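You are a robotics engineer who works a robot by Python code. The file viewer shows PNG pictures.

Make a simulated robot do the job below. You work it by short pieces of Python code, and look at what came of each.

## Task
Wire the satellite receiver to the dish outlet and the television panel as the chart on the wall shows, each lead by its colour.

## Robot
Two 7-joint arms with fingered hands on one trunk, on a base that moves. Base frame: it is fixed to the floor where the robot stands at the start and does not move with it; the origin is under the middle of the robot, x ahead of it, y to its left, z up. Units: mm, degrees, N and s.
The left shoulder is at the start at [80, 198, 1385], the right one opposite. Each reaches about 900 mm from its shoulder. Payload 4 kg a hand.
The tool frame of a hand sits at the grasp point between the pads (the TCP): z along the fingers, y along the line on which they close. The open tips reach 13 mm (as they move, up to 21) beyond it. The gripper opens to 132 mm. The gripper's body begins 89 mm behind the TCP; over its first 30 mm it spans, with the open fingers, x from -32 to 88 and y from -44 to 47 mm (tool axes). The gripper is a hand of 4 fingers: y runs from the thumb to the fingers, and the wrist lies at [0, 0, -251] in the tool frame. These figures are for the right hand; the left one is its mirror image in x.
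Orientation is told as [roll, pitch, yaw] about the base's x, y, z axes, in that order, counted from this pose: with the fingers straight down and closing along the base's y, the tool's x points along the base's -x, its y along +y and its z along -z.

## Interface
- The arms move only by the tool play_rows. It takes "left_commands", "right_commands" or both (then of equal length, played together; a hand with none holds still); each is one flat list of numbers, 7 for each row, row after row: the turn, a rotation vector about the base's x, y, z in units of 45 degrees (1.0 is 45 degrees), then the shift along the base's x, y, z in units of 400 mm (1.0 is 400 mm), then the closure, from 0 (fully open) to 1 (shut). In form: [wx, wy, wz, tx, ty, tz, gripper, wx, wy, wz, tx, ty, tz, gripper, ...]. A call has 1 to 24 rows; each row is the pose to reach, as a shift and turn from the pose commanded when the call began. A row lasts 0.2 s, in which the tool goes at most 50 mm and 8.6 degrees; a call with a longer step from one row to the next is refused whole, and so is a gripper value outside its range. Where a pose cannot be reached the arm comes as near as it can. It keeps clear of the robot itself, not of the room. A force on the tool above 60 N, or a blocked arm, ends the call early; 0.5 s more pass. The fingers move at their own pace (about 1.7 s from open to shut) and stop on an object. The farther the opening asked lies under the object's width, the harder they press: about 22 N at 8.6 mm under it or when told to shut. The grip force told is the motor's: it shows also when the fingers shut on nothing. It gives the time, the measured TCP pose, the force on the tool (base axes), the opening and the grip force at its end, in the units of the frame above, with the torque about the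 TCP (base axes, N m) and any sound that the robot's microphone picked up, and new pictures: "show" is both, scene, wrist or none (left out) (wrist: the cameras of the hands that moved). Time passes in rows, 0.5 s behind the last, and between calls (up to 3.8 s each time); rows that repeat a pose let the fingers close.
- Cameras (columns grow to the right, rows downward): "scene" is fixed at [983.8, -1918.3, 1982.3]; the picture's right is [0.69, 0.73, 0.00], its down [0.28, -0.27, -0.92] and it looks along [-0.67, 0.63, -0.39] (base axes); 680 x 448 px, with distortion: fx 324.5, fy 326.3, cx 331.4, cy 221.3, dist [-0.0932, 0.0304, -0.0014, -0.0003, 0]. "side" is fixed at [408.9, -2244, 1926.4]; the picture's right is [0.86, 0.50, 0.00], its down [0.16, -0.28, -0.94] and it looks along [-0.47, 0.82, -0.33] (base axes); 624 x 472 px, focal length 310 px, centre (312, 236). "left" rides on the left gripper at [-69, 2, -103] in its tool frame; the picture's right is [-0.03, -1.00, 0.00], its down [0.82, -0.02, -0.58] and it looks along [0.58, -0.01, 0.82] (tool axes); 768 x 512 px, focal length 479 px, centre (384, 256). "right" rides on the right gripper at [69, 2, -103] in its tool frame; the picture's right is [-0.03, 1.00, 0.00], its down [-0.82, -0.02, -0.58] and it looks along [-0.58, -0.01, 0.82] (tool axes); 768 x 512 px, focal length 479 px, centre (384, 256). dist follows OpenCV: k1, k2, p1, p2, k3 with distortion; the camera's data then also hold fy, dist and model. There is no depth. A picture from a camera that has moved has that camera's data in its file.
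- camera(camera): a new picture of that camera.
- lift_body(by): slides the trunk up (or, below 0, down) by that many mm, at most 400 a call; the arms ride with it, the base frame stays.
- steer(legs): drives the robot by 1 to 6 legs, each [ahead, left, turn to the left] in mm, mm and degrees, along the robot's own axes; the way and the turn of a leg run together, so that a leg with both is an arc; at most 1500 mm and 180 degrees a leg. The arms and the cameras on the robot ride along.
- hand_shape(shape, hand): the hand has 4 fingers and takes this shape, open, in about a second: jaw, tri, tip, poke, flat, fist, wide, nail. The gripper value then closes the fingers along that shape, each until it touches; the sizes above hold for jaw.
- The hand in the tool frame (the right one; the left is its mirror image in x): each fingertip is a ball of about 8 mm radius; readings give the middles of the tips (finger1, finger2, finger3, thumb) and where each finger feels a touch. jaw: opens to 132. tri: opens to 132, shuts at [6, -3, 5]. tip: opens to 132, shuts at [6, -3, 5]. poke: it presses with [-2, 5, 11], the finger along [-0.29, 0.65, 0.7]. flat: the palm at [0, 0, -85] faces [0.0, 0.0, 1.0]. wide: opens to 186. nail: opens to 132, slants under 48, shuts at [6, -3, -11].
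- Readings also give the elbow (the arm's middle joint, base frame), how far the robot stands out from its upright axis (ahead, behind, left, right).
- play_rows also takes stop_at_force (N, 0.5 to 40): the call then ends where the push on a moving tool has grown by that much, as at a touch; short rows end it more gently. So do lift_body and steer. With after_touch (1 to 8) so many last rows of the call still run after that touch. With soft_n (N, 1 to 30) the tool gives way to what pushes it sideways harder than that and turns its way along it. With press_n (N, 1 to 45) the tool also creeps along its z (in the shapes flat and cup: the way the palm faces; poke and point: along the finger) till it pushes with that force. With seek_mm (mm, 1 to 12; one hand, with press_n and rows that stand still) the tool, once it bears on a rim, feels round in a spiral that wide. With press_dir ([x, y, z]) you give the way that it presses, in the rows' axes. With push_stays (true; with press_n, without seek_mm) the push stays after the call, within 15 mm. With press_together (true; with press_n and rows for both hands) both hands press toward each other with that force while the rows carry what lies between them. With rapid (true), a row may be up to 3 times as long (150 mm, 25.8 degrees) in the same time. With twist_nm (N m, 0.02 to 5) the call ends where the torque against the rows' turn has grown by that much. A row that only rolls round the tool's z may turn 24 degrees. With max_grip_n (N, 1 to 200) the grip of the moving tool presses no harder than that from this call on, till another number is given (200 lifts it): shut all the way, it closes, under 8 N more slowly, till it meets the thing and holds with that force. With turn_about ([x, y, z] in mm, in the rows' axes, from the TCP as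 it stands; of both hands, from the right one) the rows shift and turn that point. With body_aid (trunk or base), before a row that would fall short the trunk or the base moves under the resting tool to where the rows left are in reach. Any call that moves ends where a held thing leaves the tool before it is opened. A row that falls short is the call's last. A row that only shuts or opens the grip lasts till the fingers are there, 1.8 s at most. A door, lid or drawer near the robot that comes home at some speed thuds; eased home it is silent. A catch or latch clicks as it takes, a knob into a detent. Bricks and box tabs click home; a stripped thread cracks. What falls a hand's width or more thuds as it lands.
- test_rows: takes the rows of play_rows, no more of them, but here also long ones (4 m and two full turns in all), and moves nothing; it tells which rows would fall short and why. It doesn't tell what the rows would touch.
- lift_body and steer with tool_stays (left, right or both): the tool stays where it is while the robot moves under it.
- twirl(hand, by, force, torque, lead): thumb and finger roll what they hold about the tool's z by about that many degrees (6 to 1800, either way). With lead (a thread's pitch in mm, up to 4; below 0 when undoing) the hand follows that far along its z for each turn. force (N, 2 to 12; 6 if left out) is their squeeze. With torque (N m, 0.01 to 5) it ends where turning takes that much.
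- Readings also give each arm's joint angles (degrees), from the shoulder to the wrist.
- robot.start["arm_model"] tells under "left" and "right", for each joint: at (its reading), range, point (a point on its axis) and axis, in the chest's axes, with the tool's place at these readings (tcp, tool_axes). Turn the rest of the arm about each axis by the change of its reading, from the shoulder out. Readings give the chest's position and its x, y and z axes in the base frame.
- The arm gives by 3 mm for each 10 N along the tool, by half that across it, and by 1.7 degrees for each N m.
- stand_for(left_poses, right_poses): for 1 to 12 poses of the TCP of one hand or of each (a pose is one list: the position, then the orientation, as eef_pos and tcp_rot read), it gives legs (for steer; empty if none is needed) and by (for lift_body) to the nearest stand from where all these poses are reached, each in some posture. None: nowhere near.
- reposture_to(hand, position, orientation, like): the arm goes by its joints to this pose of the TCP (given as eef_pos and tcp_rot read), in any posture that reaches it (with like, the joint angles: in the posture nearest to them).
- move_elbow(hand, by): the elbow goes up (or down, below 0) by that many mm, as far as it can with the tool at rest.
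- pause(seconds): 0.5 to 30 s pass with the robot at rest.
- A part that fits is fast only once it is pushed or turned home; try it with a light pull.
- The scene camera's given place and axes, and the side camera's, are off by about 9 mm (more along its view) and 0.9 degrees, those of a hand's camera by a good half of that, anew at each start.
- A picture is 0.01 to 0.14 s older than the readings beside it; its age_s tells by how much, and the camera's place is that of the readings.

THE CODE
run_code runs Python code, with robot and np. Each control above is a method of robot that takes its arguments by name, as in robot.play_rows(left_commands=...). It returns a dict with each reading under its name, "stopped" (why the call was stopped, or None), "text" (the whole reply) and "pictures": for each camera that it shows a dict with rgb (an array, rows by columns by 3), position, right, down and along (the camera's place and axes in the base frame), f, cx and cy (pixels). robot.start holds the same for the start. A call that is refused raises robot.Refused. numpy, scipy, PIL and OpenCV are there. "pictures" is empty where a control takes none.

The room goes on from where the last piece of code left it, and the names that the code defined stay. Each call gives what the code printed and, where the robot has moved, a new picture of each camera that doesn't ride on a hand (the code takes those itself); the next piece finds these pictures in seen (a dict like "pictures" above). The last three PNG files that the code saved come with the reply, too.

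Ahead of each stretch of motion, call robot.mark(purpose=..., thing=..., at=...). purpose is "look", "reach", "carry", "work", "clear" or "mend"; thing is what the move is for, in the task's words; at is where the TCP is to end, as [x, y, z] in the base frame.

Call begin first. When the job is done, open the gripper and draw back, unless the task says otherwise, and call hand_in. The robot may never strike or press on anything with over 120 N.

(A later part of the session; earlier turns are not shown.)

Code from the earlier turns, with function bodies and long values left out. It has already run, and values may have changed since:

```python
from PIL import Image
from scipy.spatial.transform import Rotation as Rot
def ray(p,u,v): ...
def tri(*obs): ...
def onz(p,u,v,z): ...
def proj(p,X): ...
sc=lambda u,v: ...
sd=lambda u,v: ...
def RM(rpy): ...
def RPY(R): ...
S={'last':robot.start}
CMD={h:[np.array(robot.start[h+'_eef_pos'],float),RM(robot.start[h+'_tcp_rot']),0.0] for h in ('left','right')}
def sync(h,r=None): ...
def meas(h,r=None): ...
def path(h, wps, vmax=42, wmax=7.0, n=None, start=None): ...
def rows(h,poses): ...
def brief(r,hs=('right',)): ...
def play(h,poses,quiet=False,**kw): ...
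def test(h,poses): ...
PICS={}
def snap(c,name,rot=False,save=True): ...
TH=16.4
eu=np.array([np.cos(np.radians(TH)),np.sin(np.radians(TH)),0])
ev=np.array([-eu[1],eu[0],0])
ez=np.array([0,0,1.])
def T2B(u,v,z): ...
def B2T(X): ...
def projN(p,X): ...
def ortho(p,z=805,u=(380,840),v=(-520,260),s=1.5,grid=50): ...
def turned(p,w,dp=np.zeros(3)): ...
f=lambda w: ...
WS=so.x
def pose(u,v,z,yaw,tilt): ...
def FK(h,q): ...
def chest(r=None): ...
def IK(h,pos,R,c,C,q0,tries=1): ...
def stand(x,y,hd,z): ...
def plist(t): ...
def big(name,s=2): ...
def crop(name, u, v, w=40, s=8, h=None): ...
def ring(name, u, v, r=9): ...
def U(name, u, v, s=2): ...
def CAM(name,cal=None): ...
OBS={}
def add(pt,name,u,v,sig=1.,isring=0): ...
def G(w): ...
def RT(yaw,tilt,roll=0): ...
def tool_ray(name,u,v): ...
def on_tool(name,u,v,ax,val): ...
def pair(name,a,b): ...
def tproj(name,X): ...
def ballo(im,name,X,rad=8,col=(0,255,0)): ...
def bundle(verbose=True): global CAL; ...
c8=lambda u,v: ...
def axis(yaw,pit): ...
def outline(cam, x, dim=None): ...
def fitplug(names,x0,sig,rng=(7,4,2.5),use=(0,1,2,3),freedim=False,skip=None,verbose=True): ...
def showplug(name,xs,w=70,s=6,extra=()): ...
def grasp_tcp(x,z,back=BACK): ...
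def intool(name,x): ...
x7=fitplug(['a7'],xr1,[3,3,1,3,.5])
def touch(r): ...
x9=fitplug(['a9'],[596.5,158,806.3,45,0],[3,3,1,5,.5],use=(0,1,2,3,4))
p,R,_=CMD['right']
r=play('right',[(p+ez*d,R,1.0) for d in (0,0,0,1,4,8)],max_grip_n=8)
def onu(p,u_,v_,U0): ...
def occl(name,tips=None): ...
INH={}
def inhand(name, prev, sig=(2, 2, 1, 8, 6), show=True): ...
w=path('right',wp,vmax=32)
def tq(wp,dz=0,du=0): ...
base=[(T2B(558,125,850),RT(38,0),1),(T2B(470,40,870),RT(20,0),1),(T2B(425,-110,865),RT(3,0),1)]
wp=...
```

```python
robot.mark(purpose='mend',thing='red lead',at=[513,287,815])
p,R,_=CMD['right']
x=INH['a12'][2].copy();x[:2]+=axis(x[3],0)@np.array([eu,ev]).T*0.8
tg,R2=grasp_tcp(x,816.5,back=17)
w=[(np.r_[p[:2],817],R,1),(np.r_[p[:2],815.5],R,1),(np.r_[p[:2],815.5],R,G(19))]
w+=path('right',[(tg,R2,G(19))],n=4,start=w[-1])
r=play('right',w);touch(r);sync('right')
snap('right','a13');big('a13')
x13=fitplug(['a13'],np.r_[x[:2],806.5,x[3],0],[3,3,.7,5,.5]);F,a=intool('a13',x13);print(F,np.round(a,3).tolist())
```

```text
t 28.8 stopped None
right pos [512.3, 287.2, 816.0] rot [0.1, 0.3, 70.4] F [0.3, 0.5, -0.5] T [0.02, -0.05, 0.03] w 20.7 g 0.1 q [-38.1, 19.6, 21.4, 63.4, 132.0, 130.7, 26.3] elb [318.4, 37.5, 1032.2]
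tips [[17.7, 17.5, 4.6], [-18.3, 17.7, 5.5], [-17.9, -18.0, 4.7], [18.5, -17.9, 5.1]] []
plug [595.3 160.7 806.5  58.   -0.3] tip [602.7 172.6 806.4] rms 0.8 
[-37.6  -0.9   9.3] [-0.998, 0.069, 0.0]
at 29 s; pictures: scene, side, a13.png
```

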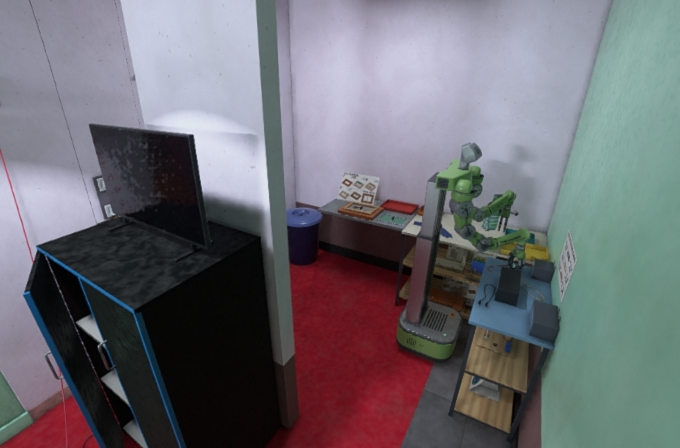

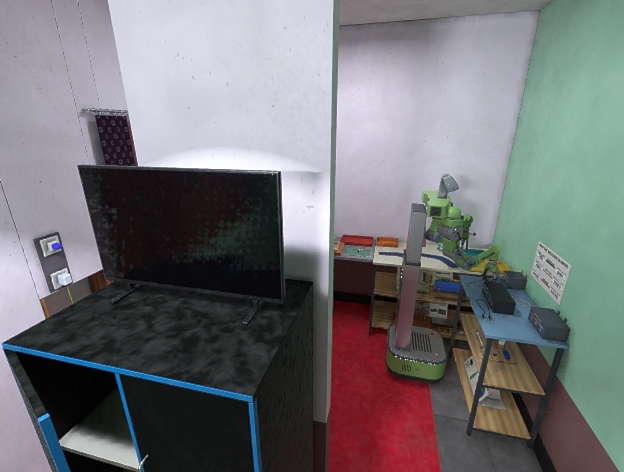

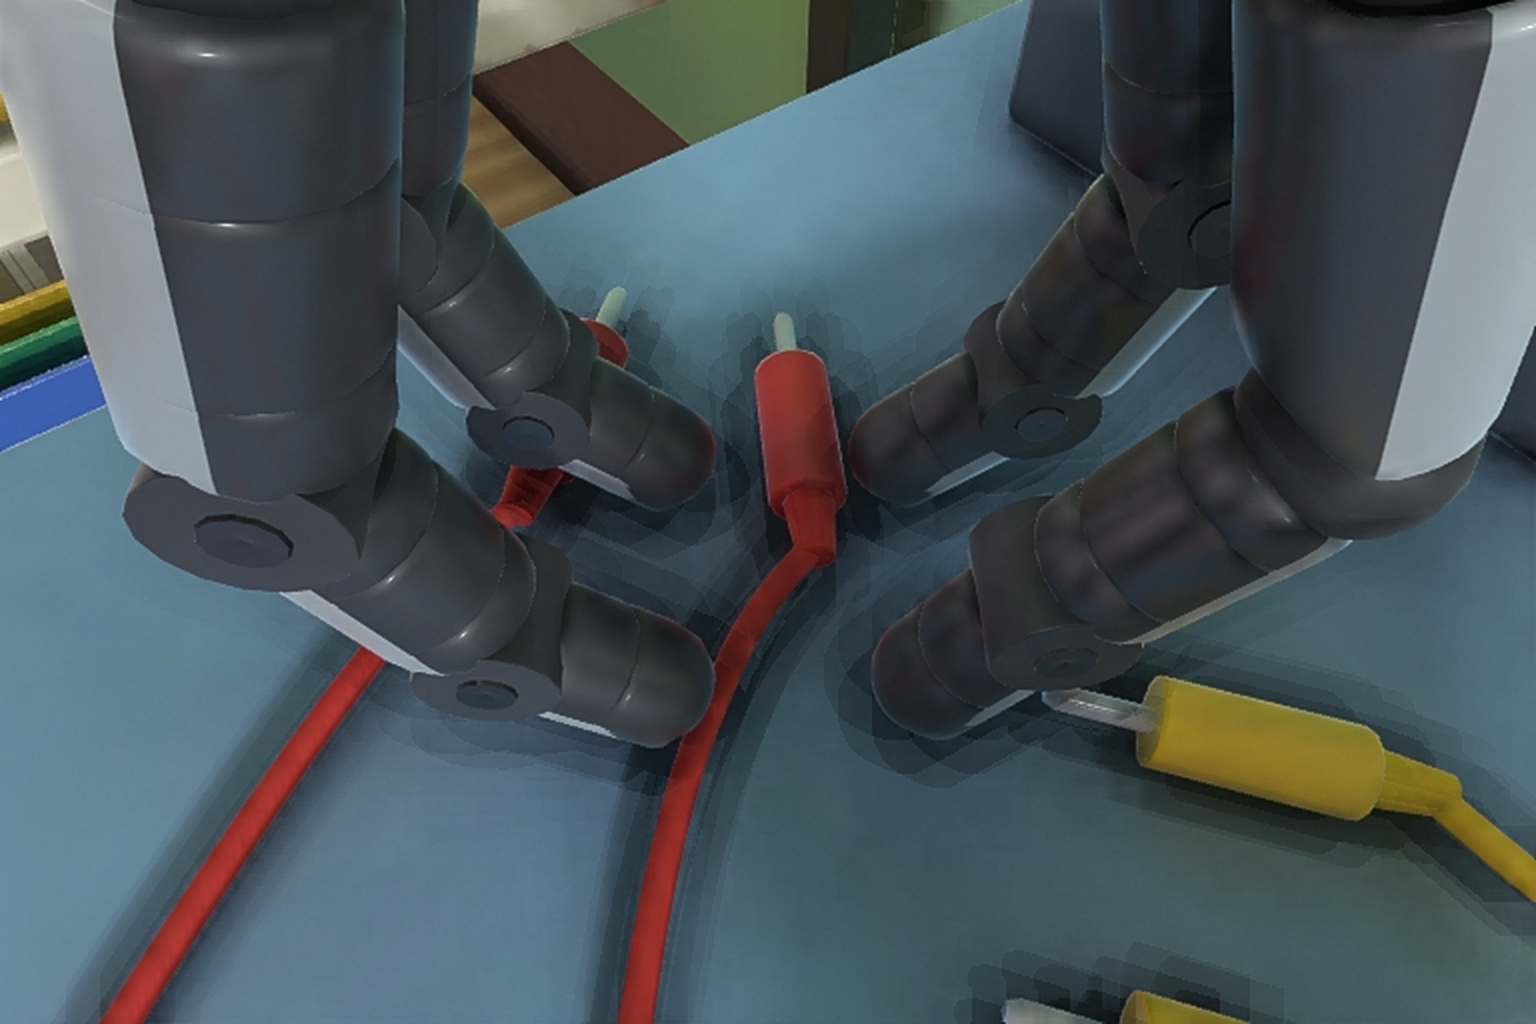

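```python
MM=[]
for n,pc in PICS.items():
    if n[0]=='a':
        p,Rt=pc['tcp'];MM.append((Rt.T@(pc['position']-p),Rt.T@np.array([pc['right'],pc['down'],pc['along']]).T));print(n,MM[-1][0],np.round(MM[-1][1][:,2],3).tolist())
Mp=np.median([m[0] for m in MM],0);MR=Rot.from_matrix(np.median([m[1] for m in MM],0)).as_matrix();print(Mp,np.round(MR,4).tolist())
def fixtcp(pc):
    Rc=Rot.from_matrix(np.array([pc['right'],pc['down'],pc['along']]).T).as_matrix();Rt=Rc@MR.T;pc['tcp']=(pc['position']-Rt@Mp,Rt)
for n,pc in PICS.items():
    if n[0]=='a': fixtcp(pc)
def snap(c,name,rot=False,save=False):
    p=robot.camera(camera=c)['pictures'][c]
    if c=='right': fixtcp(p)
    PICS[name]=p
    if save: Image.fromarray(p['rgb']).save(name+'.png')
    return p
print(intool('a13',x13)[0],intool('a9',x9)[0],intool('a7',x7)[0])
p,R,_=CMD['right']
robot.mark(purpose='reach',thing='red lead',at=[float(v) for v in p-ez])
r=play('right',[(p-ez*1.,R,G(19))]+[(p-ez*1.,R,G(5))]*5,press_n=3,max_grip_n=8);touch(r);sync('right')
snap('right','a14');big('a14')
```

```text
a1 [  68.9    2.3 -104. ] [-0.578, -0.017, 0.816]
a2 [  69.8    1.5 -102.3] [-0.577, -0.015, 0.817]
a3 [  69.8    1.7 -102.2] [-0.577, -0.016, 0.816]
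a4 [  69.1    1.5 -104.6] [-0.577, -0.014, 0.817]
a5 [  70.5    1.5 -104.3] [-0.578, -0.015, 0.816]
a6 [  69.8    1.8 -103.3] [-0.577, -0.012, 0.817]
a7 [  70.7    1.6 -103.6] [-0.576, -0.016, 0.818]
a8 [  68.7    1.8 -104. ] [-0.577, -0.015, 0.817]
a9 [  70.1    1.5 -102.1] [-0.575, -0.016, 0.818]
a10 [  69.5    0.3 -104.1] [-0.577, -0.015, 0.817]
a11 [  69.5    0.2 -104.6] [-0.576, -0.015, 0.817]
a12 [  70.8    2.3 -101.6] [-0.579, -0.013, 0.815]
a13 [  69.3    2.5 -103.5] [-0.578, -0.014, 0.816]
[  69.8    1.6 -103.6] [[-0.0259, -0.8165, -0.5768], [0.9997, -0.0208, -0.0153], [0.0005, -0.577, 0.8168]]
[-36.9  -2.    9.4] [-35.7   0.8   7.8] [-35.    0.8   9. ]
t 31.3 stopped None
right pos [512.5, 288.2, 815.1] rot [0.1, 0.1, 70.3] F [-0.9, -1.1, 4.9] T [0.02, -0.03, 0.01] w 4.8 g 0.1 q [-38.2, 19.9, 21.0, 63.3, 132.5, 130.1, 26.8] elb [318.4, 37.5, 1032.2]
tips [[17.6, 11.7, 5.9], [-18.2, 11.2, 6.0], [-18.0, -11.9, 6.6], [17.7, -10.0, 5.5]] ['left_mean force: [-0.09, -0.03, 0.02]', 'right_mean force: [0.01, -0.69, 3.7]', 'right_touch: [[18.2, 10.1, 14.3], [-19.3, 7.3, 9.9], [-18.3, -7.1, 9.1], -]']
at 31 s; pictures: scene, side, a14.png
```

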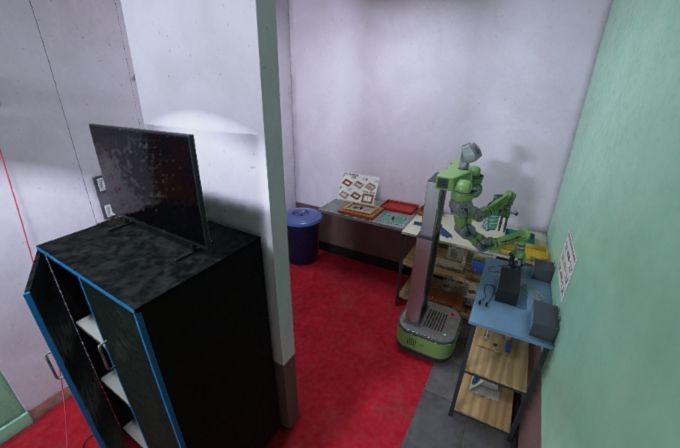

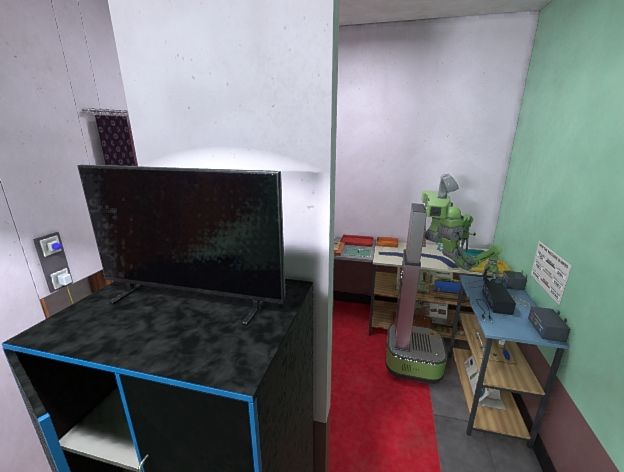

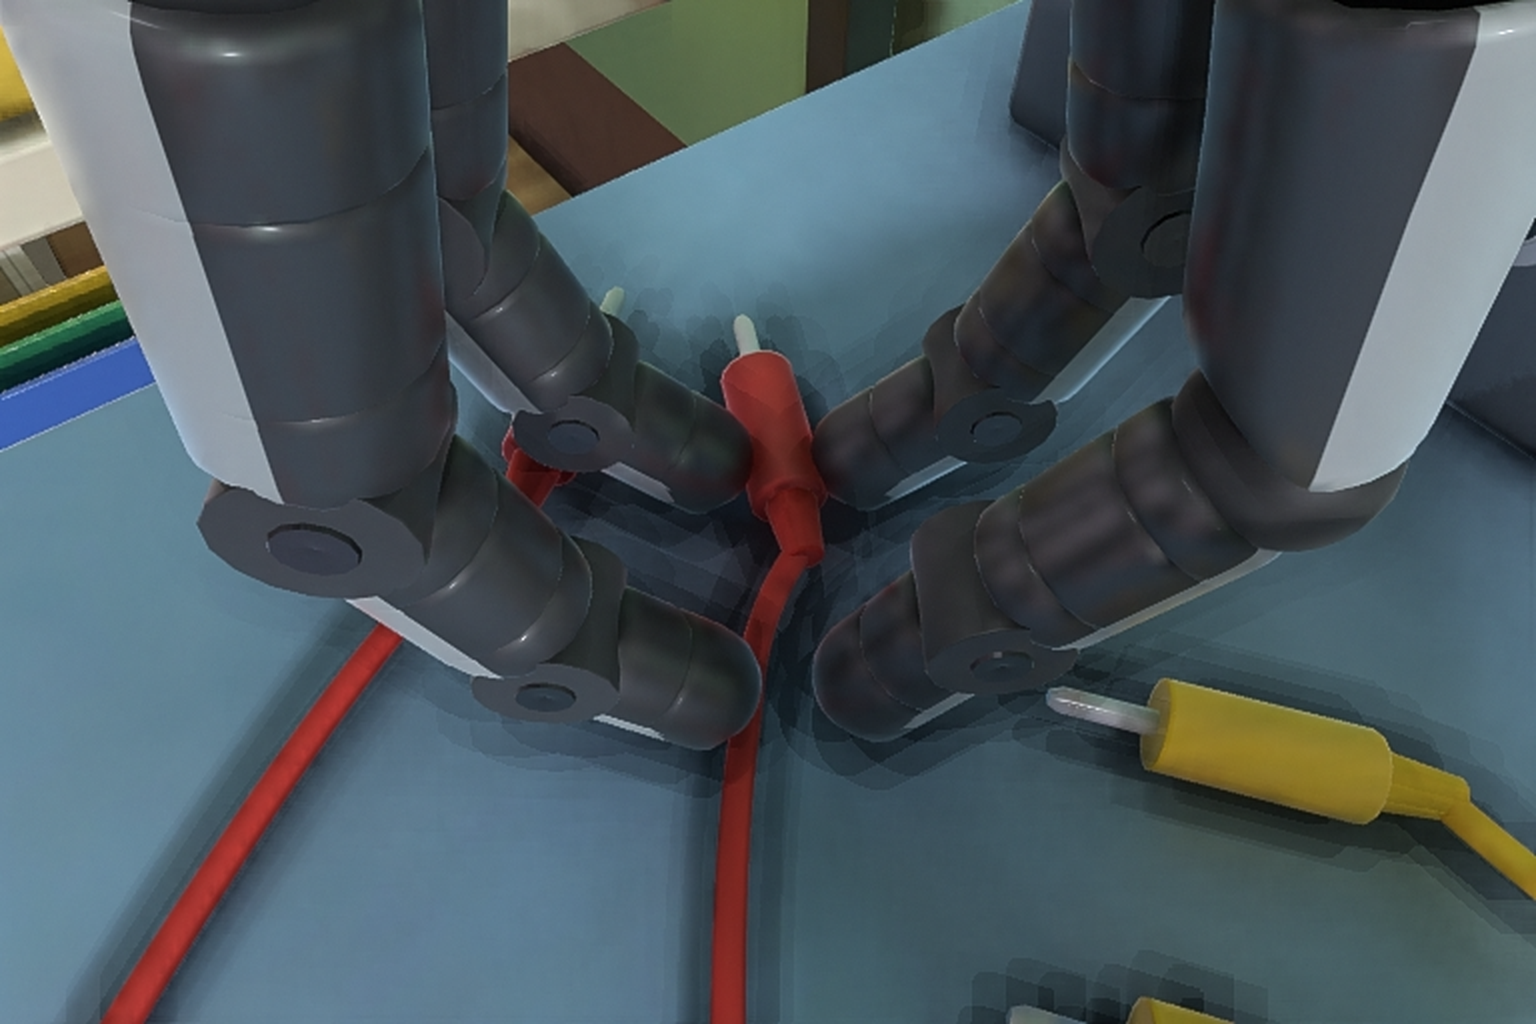

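```python
p,R,_=CMD['right']
robot.mark(purpose='carry',thing='red lead',at=[float(v) for v in T2B(425,-264,840)])
r=play('right',[(p+ez*d,R,1.0) for d in (0,0,0,0,1,4)],max_grip_n=8);touch(r)
r=robot.lift_body(by=62);S['last']=r;brief(r);touch(r);sync('right');sync('left')
snap('right','a15');big('a15')
def inhand(name,prev,sig=(2,2,1,8,6),use=(0,1,2,3,4),rng=(6,4,2.5)):
    p,Rt=PICS[name]['tcp'];Fb=p+Rt@prev[0];ab=Rt@prev[1]
    x0=np.r_[B2T(Fb),np.degrees(np.arctan2(ab[1],ab[0]))-TH,np.degrees(np.arcsin(ab[2]))]
    x=fitplug([name],x0,sig,rng=rng,use=use,skip=occl(name))
    F,a=intool(name,x);INH[name]=(F,a,x)
    print('in hand F',F,'yaw',round(np.degrees(np.arctan2(a[1],-a[0])),1),'pitch up',round(-np.degrees(np.arcsin(a[2])),1),'tip',F+a*14,'at pinch',F+a*((-18-F[0])/a[0]))
    return F,a
ih=inhand('a15',(np.array([-35,2.5,8.7]),np.array([-.99,.13,0])))
Image.fromarray(np.hstack([np.array(crop('a14',387,220,75,6)),showplug('a15',[INH['a15'][2]],w=75,s=6)])).save('z.png')
```

```text
t 33.2 stopped None
right pos [512.5, 287.2, 817.1] rot [0.1, 0.3, 70.2] F [-0.3, -0.3, -0.4] T [-0.01, -0.03, -0.01] w 0.2 g 7.9 q [-38.1, 19.7, 21.4, 63.3, 132.0, 130.8, 26.3] elb [318.4, 37.5, 1032.2]
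tips [[18.4, 6.4, 7.5], [-17.4, 9.5, 5.2], [-18.0, -11.9, 6.6], [18.5, -3.1, 6.5]] ['right_touch: [-, [-18.3, 4.8, 8.0], [-17.1, -5.9, 8.6], -]']
t 34.5 stopped None
right pos [511.3, 288.0, 878.8] rot [0.1, 0.3, 70.2] F [-0.9, 0.7, 0.5] T [-0.03, 0.01, 0.06] w 0.2 g 4.7 q [-38.2, 19.3, 22.0, 63.2, 131.8, 131.1, 26.3] elb [318.3, 34.9, 1090.2]
tips [[18.4, 6.4, 7.5], [-18.0, 10.1, 6.0], [-18.0, -11.9, 6.6], [18.5, -3.1, 6.5]] ['right_touch: [-, [-19.2, 5.1, 7.2], [-18.0, -5.8, 7.6], -]']
plug [593.4 164.4 865.6  62.5   1.9] tip [599.8 176.9 866.1] rms 1.01 
in hand F [-38.7   2.1  12.6] yaw 8.5 pitch up 2.1 tip [-52.5   4.1  12.1] at pinch [-18.   -1.   13.3]
at 35 s; pictures: scene, side, a15.png, z.png
```

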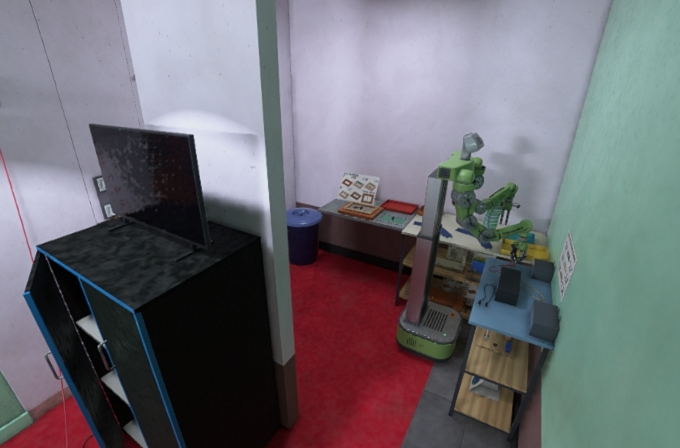

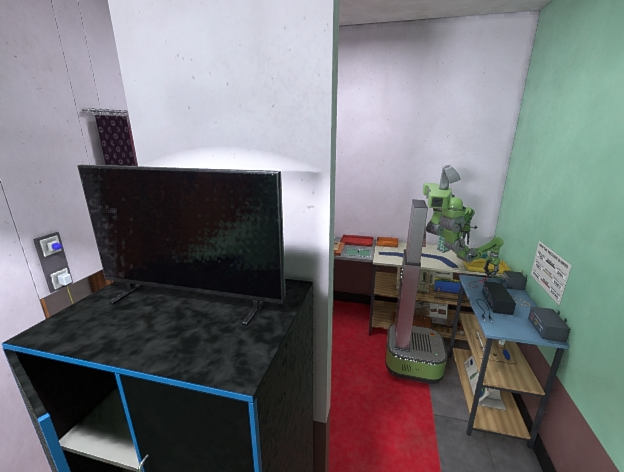

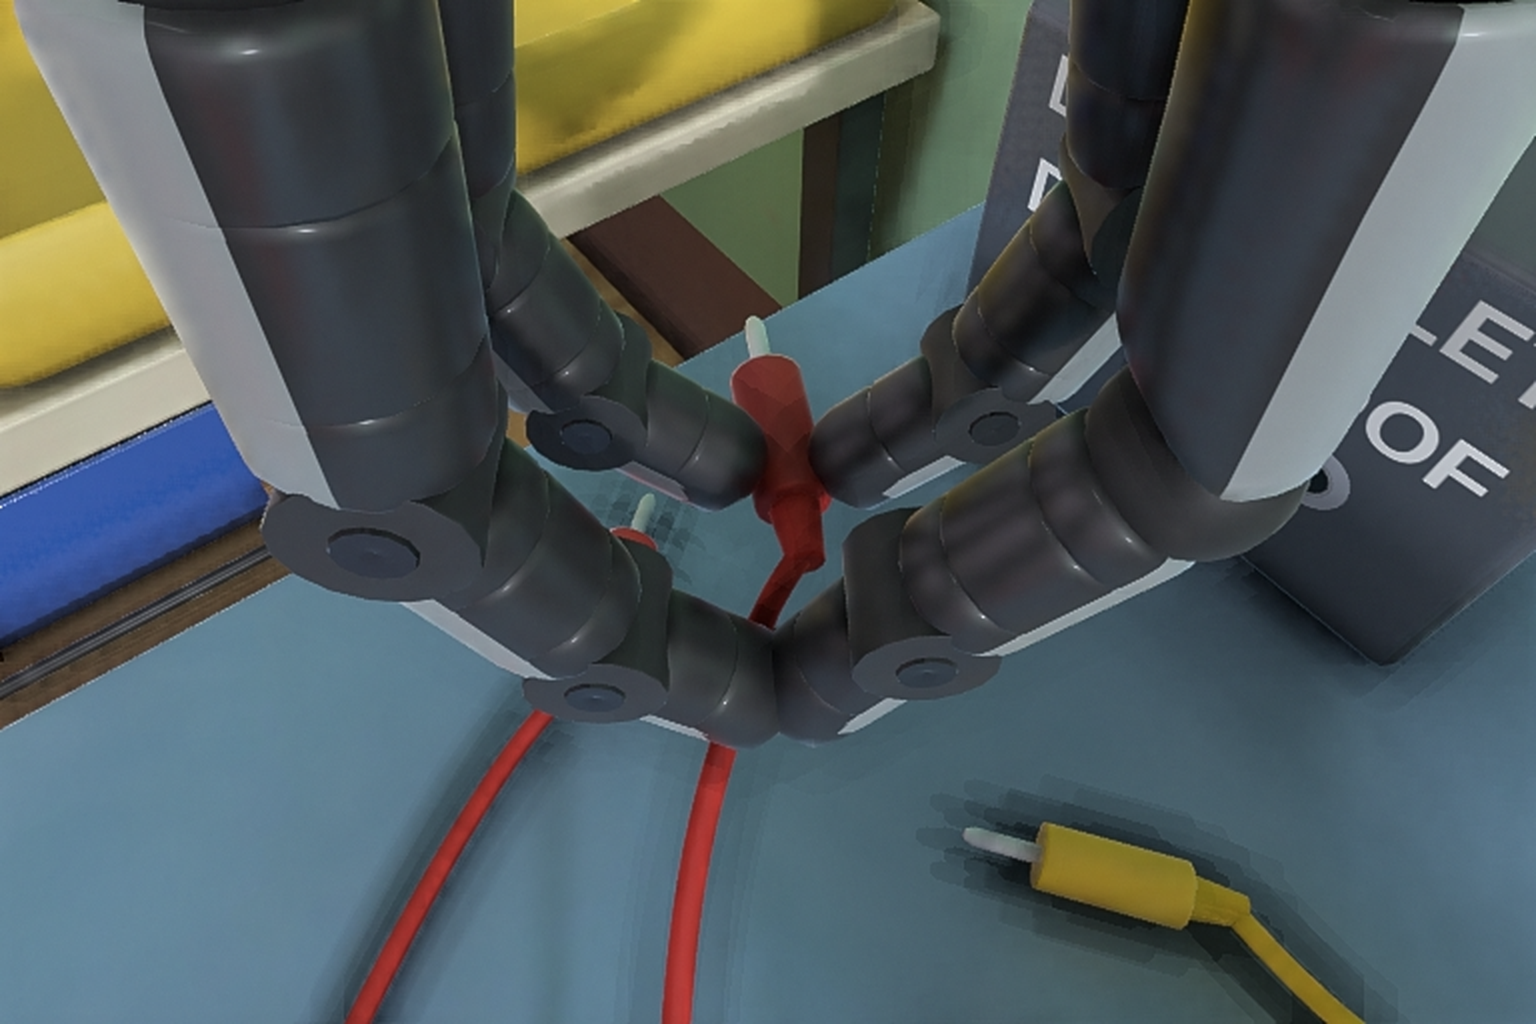

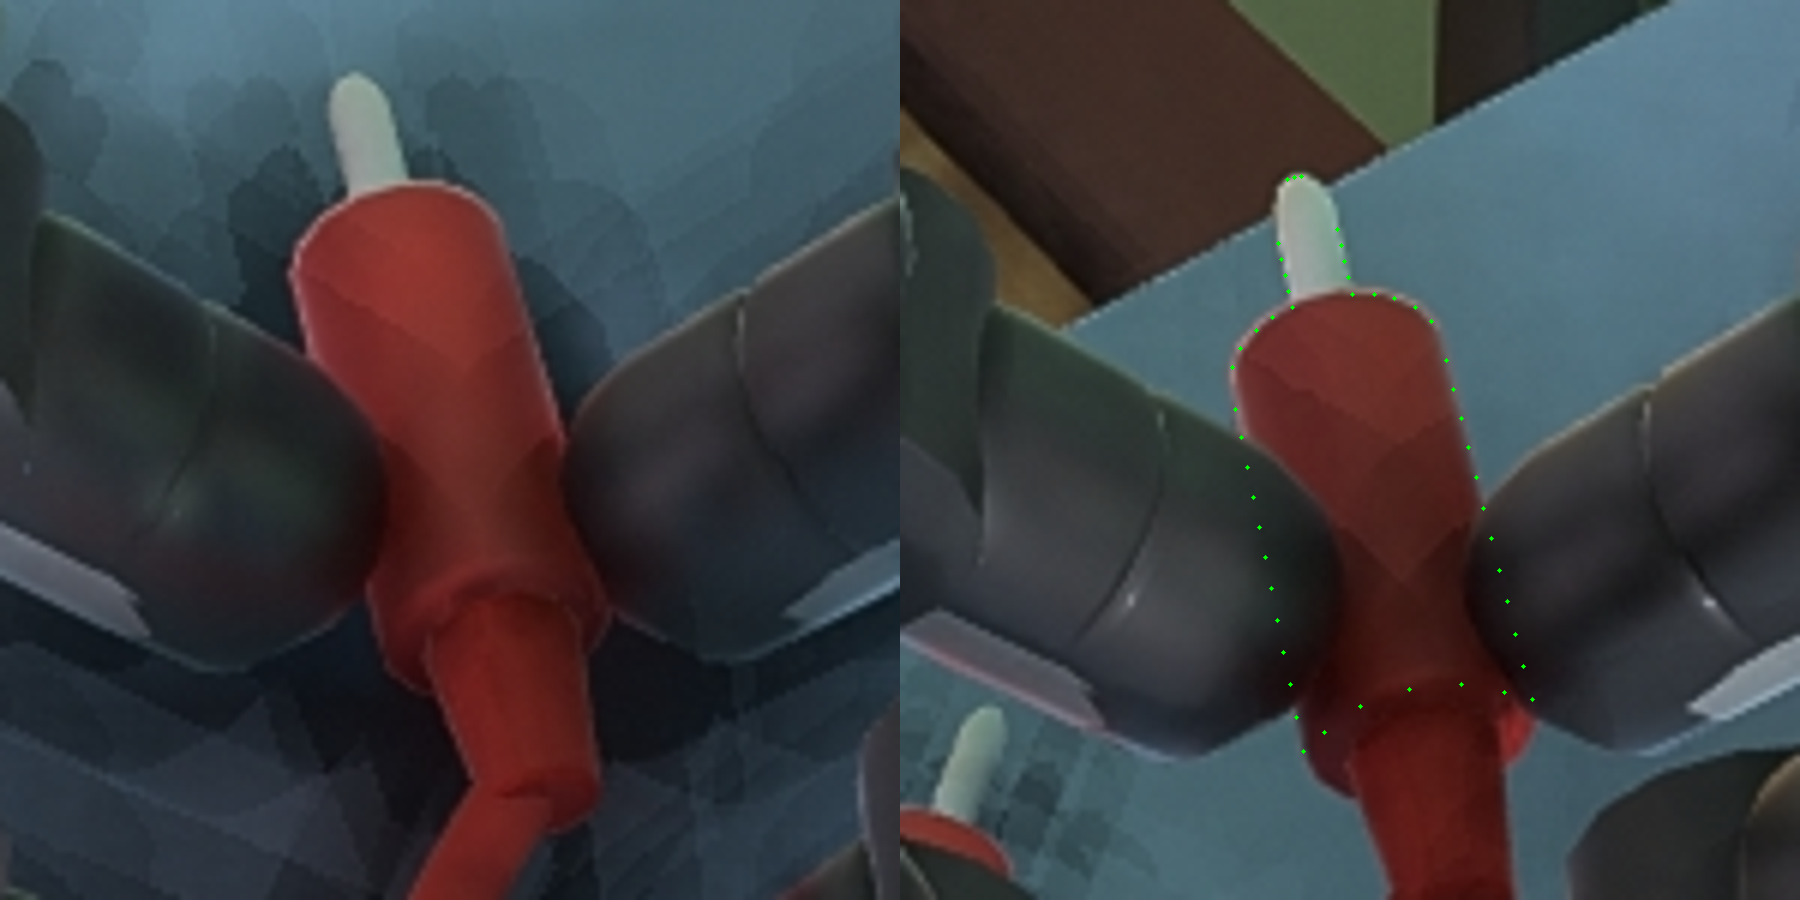

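```python
ih=inhand('a15',(np.array([-35.5,2.1,9.2]),np.array([-.99,.14,0])),sig=(2,2,.15,8,6))
def tcp_for(tip,R,ih): return np.array(tip)-R@(ih[0]+ih[1]*14)
R=RT(-7,0);tg=tcp_for(T2B(488.5-20,-264,829+14),R,ih);print(B2T(tg))
wp=[(T2B(470,40,885),RT(27,0),1),(T2B(425,-110,882),RT(3,0),1),(tg,R,1)]
w=path('right',wp,vmax=32,wmax=6);print(len(w));t=test('right',w)
if 'every row' in t['text']:
    r=play('right',w);touch(r)
    snap('right','b1');big('b1')
```

```text
plug [591.3 161.8 868.9  61.9   0.7] tip [597.9 174.2 869.1] rms 1.51 
in hand F [-35.4   2.1   9.2] yaw 7.9 pitch up 0.9 tip [-49.2   4.1   9. ] at pinch [-18.   -0.3   9.5]
[ 419.2 -262.   852. ]
17
every row is in reach
right fingertips at the last pose, as now bent (base frame): [[458.0, -130.0, 845.0], [493.0, -121.0, 846.0], [497.0, -142.0, 846.0], [459.0, -139.0, 846.0]]
t 41.3 stopped None
right pos [477.7, -132.5, 852.1] rot [-0.2, -0.3, 9.7] F [0.2, 0.4, 0.2] T [-0.01, -0.01, 0.02] w 0.2 g 8.6 q [19.5, -30.1, 30.7, 108.2, 128.1, 137.5, 24.9] elb [161.9, -120.6, 1042.8]
tips [[17.8, 4.9, 6.1], [-17.3, 4.6, 2.8], [-17.6, -5.6, 4.4], [18.3, -4.6, 3.8]] []
at 41 s; pictures: scene, side, b1.png
```

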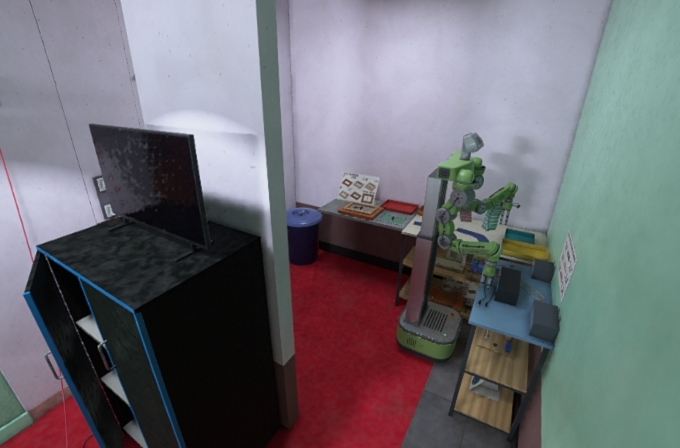

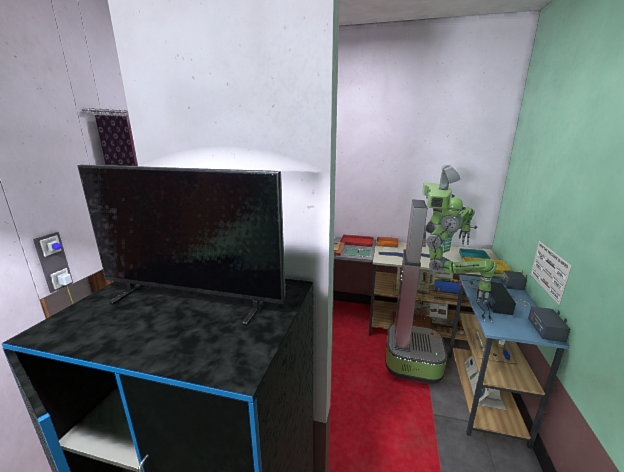

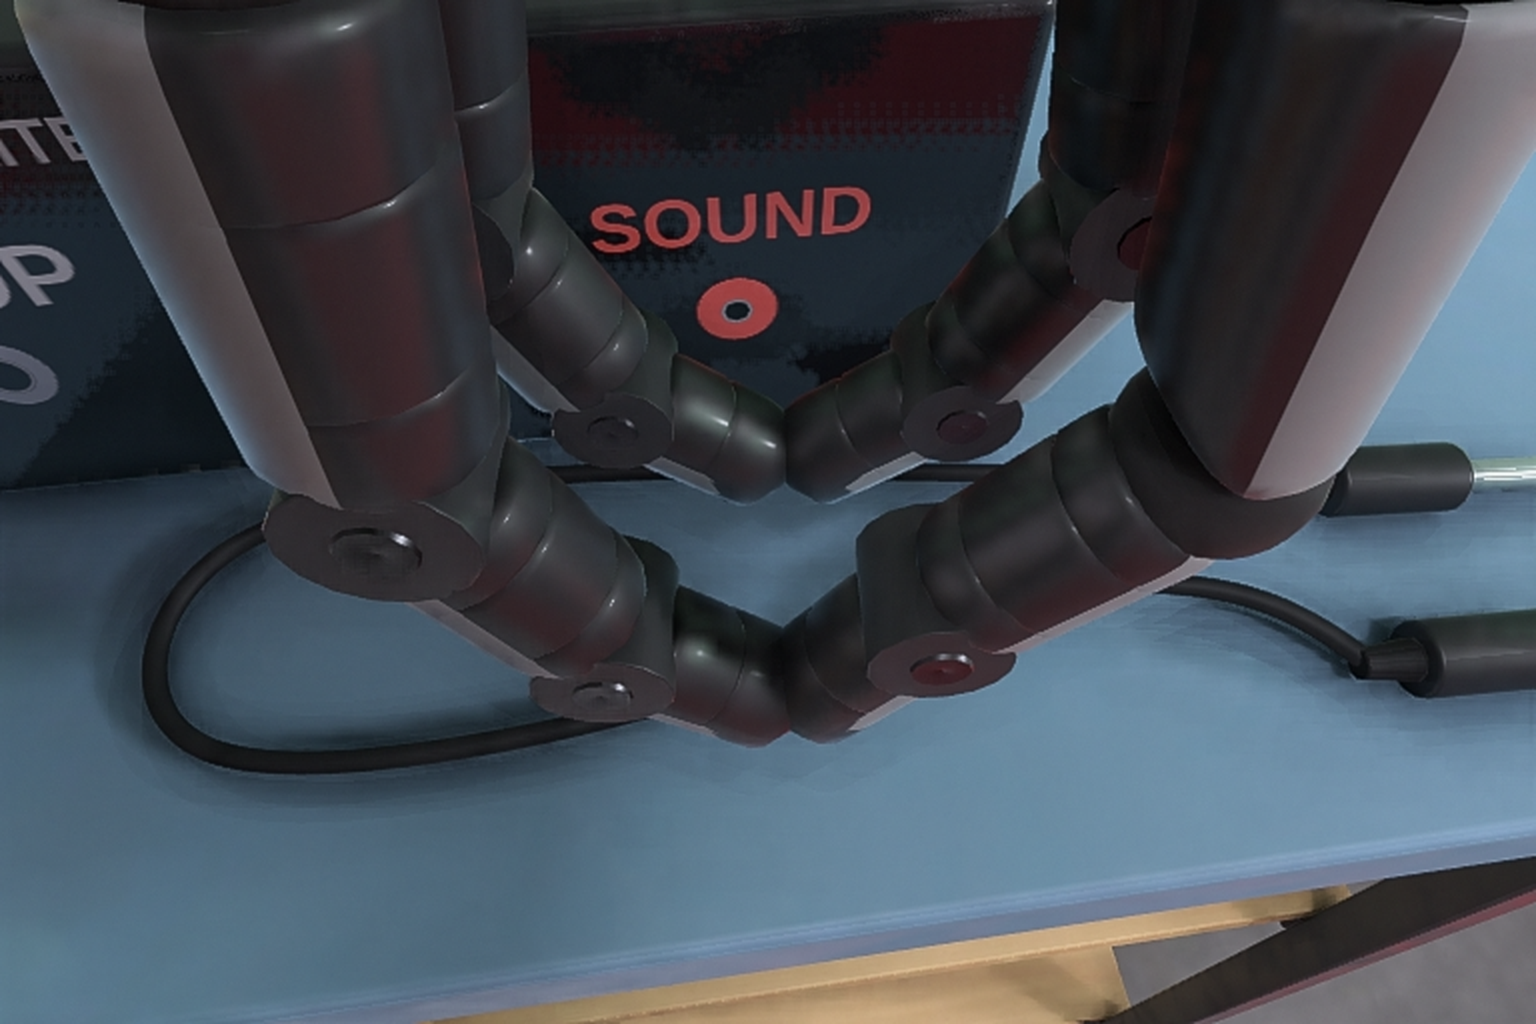

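```python
print(r['text'][-700:])
def fixed(n=6,name='f.png'):
    A=np.mean([robot.camera(camera='scene')['pictures']['scene']['rgb'].astype(float) for _ in range(n)],0).astype(np.uint8)
    B=np.mean([robot.camera(camera='side')['pictures']['side']['rgb'].astype(float) for _ in range(n)],0).astype(np.uint8)
    a=Image.fromarray(A).crop((455,240,565,360)).resize((880,960),Image.LANCZOS)
    b=Image.fromarray(B).crop((450,245,560,365)).resize((880,960),Image.LANCZOS)
    w=Image.new('RGB',(1760,960));w.paste(a,(0,0));w.paste(b,(880,0));w.save(name)
    return A,B
A,B=fixed()
snap('left','l3',save=True)
```

```text
77.7, -132.5, 852.1]
right_tcp_rot: [-0.2, -0.3, 9.7]
right_ft_force: [0.2, 0.4, 0.2]
right_torque: [-0.01, -0.01, 0.02]
right_width: 0.2
right_gripper_force: 8.6
right_shape: jaw
right_fingertips: [[17.8, 4.9, 6.1], [-17.3, 4.6, 2.8], [-17.6, -5.6, 4.4], [18.3, -4.6, 3.8]]
right_joint angles: [19.5, -30.1, 30.7, 108.2, 128.1, 137.5, 24.9]
right_elbow: [161.9, -120.6, 1042.8]
right joints allow a turn about the tool's z of: [150.0, -140.0]
trunk travel left (down, up): [-766.0, 74.0]
robot x, y, heading: [75.3, 41.4, 16.2]
stands out: [449.0, 274.0, 570.0, 337.0]
chest position: [94.0, 50.7, 1357.2]
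chest axes: [[0.9604, 0.2783, -0.0153], [-0.2784, 0.9605, -0.0005], [0.0145, 0.0048, 0.9999]]
at 41 s; pictures: f.png, l3.png
```

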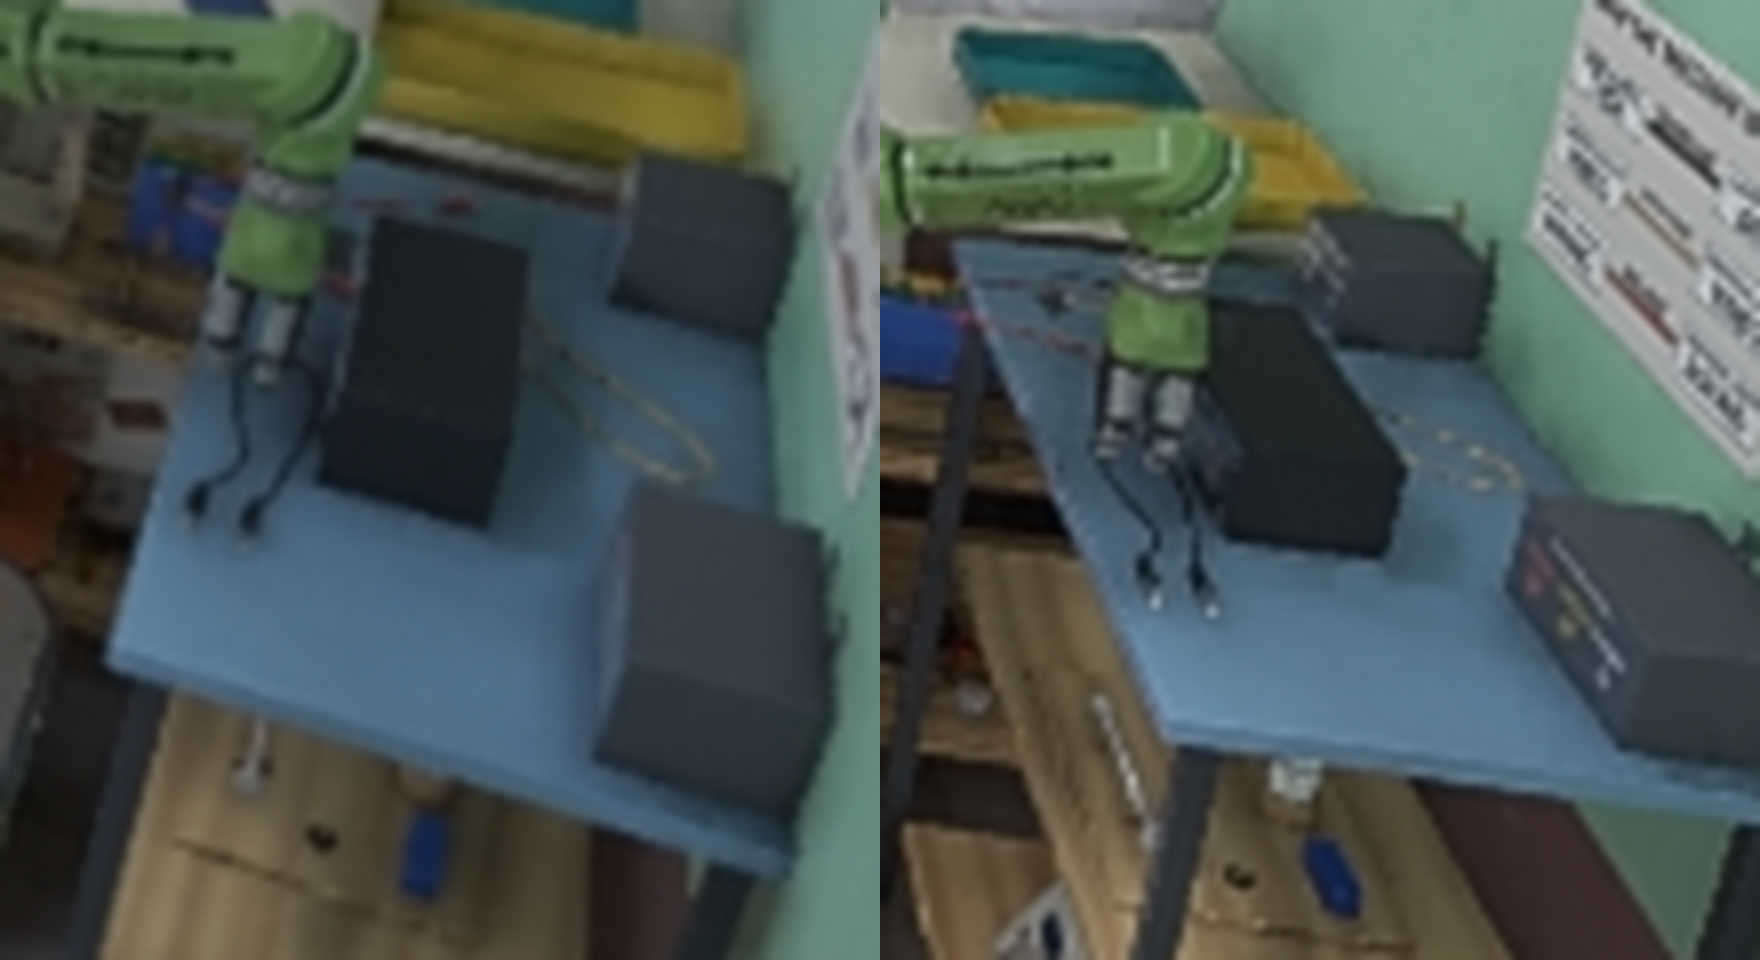

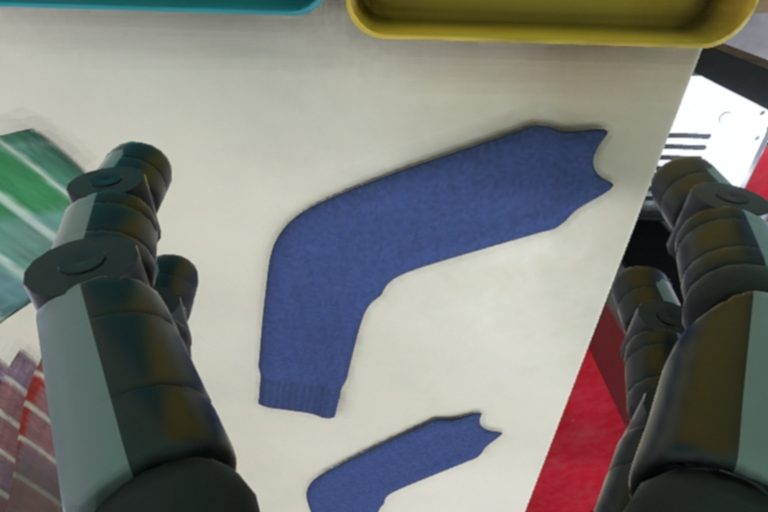

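```python
add('rS','b1',737,309,isring=24);add('recFR','b1',1052,3,3)
bundle(['rS','recFR','recFL','oD','tvS'])
pS=turned(seen['scene'],WS);pS['rgb']=A
print('plug',B2T(onz(pS,455+342/8,240+285/8,807)),'r2',B2T(onz(pS,455+457/8,240+205/8,807)))
Image.fromarray(np.vstack([ortho(pS,u=(300,700),v=(-450,260),s=2),ortho(CAM('b1'),z=806,u=(350,520),v=(-450,260),s=2)])).save('o.png')
```

```text
rS b1 737.3 308.5 [29.9 40. ]
CAL [1.38, 3.16, -2.82, 0.04, 0.22, -0.01] sd [0.46, 0.36, 0.46, 0.11, 0.15, 0.12] rms 0.38
tvS [ 682.4 -373.7  831. ]
oD [680.6 161.3 835.3]
recFL [488.7 -33.4 886.8]
recFR [ 489.  -311.4  884.4]
rS [ 486.2 -262.1  831.4]
plug [485.  -17.4 807. ] r2 [567.2 171.1 807. ]
at 41 s; pictures: o.png
```

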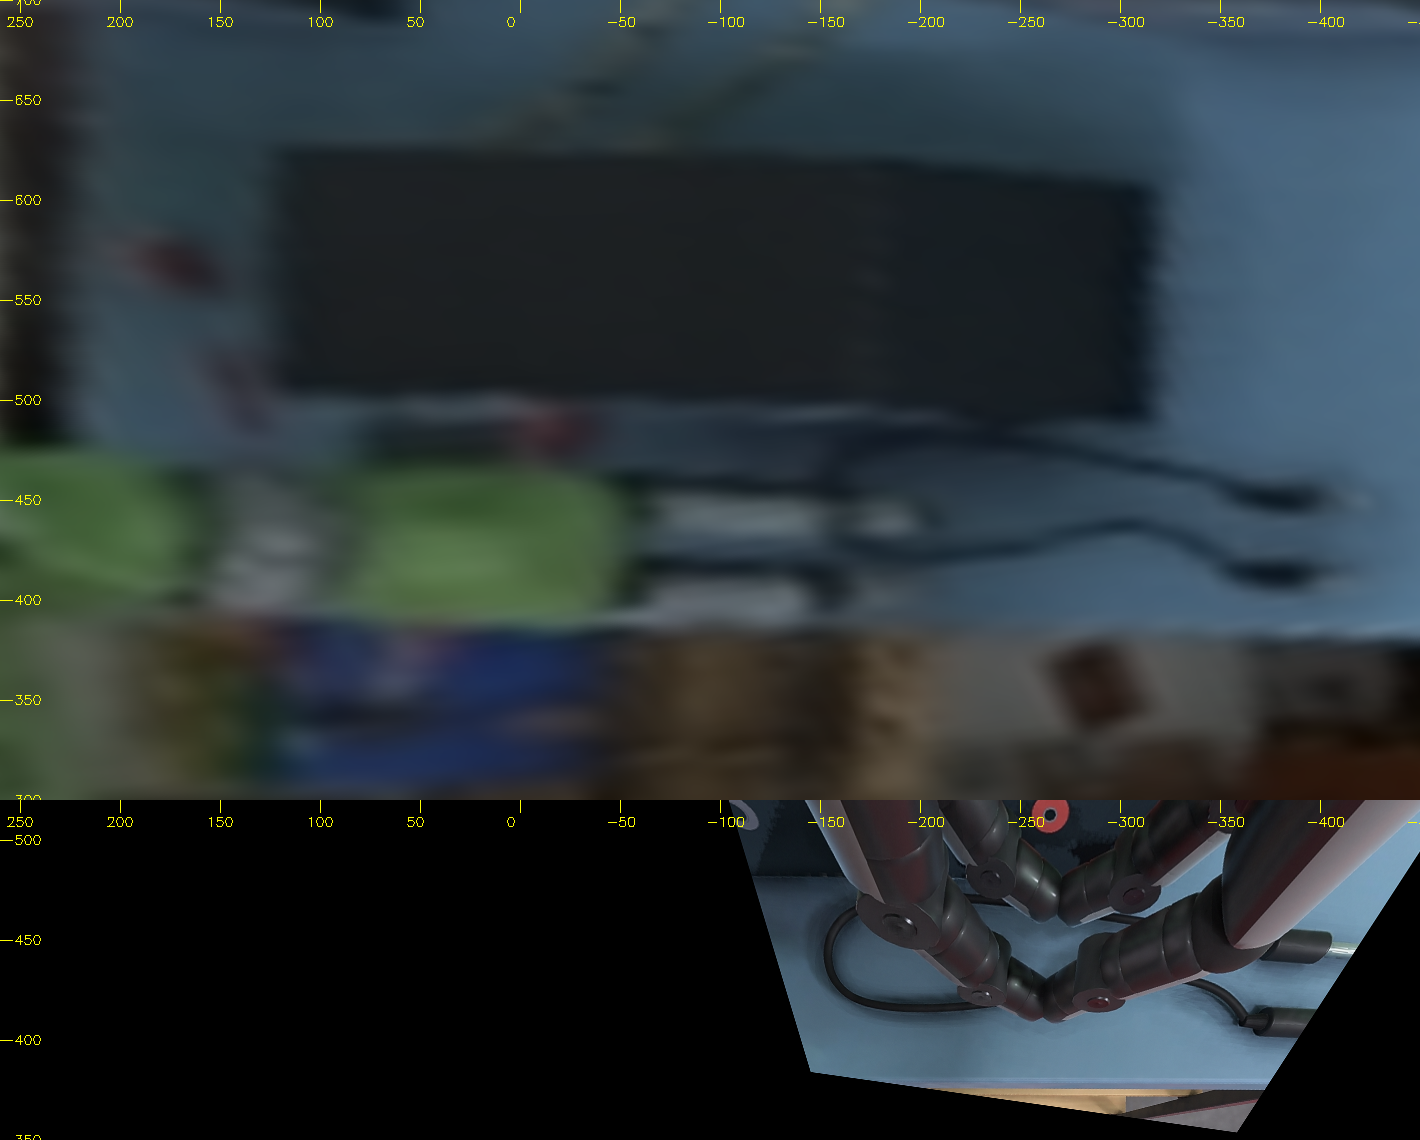

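```python
robot.mark(purpose='mend',thing='red lead',at=[float(v) for v in T2B(435,-5,885)])
r=robot.hand_shape(shape='nail',hand='right');S['last']=r;CMD['right'][2]=0.
w=path('right',[(T2B(425,-150,885),RT(0,0),G(100)),(T2B(435,-5,885),RT(0,0),G(60))],vmax=40);t=test('right',w)
if 'every row' in t['text']:
    r=play('right',w);touch(r)
    snap('right','b2');big('b2')
```

```text
every row is in reach
right fingertips at the last pose, as now bent (base frame): [[382.0, 181.0, 879.0], [416.0, 193.0, 879.0], [457.0, 53.0, 880.0], [423.0, 42.0, 880.0]]
t 44.7 stopped None
right pos [420.0, 116.7, 885.3] rot [-0.3, -0.2, 16.5] F [-0.8, -0.7, 0.1] T [0.04, 0.01, -0.04] w 62.9 g 4.6 q [-34.0, -19.1, 31.3, 103.5, 114.4, 153.5, 58.5] elb [217.3, -109.8, 1041.4]
tips [[17.7, 36.4, -0.2], [-18.8, 34.5, -2.3], [-18.3, -33.9, -1.6], [18.3, -35.8, -0.8]] []
at 45 s; pictures: scene, side, b2.png
```

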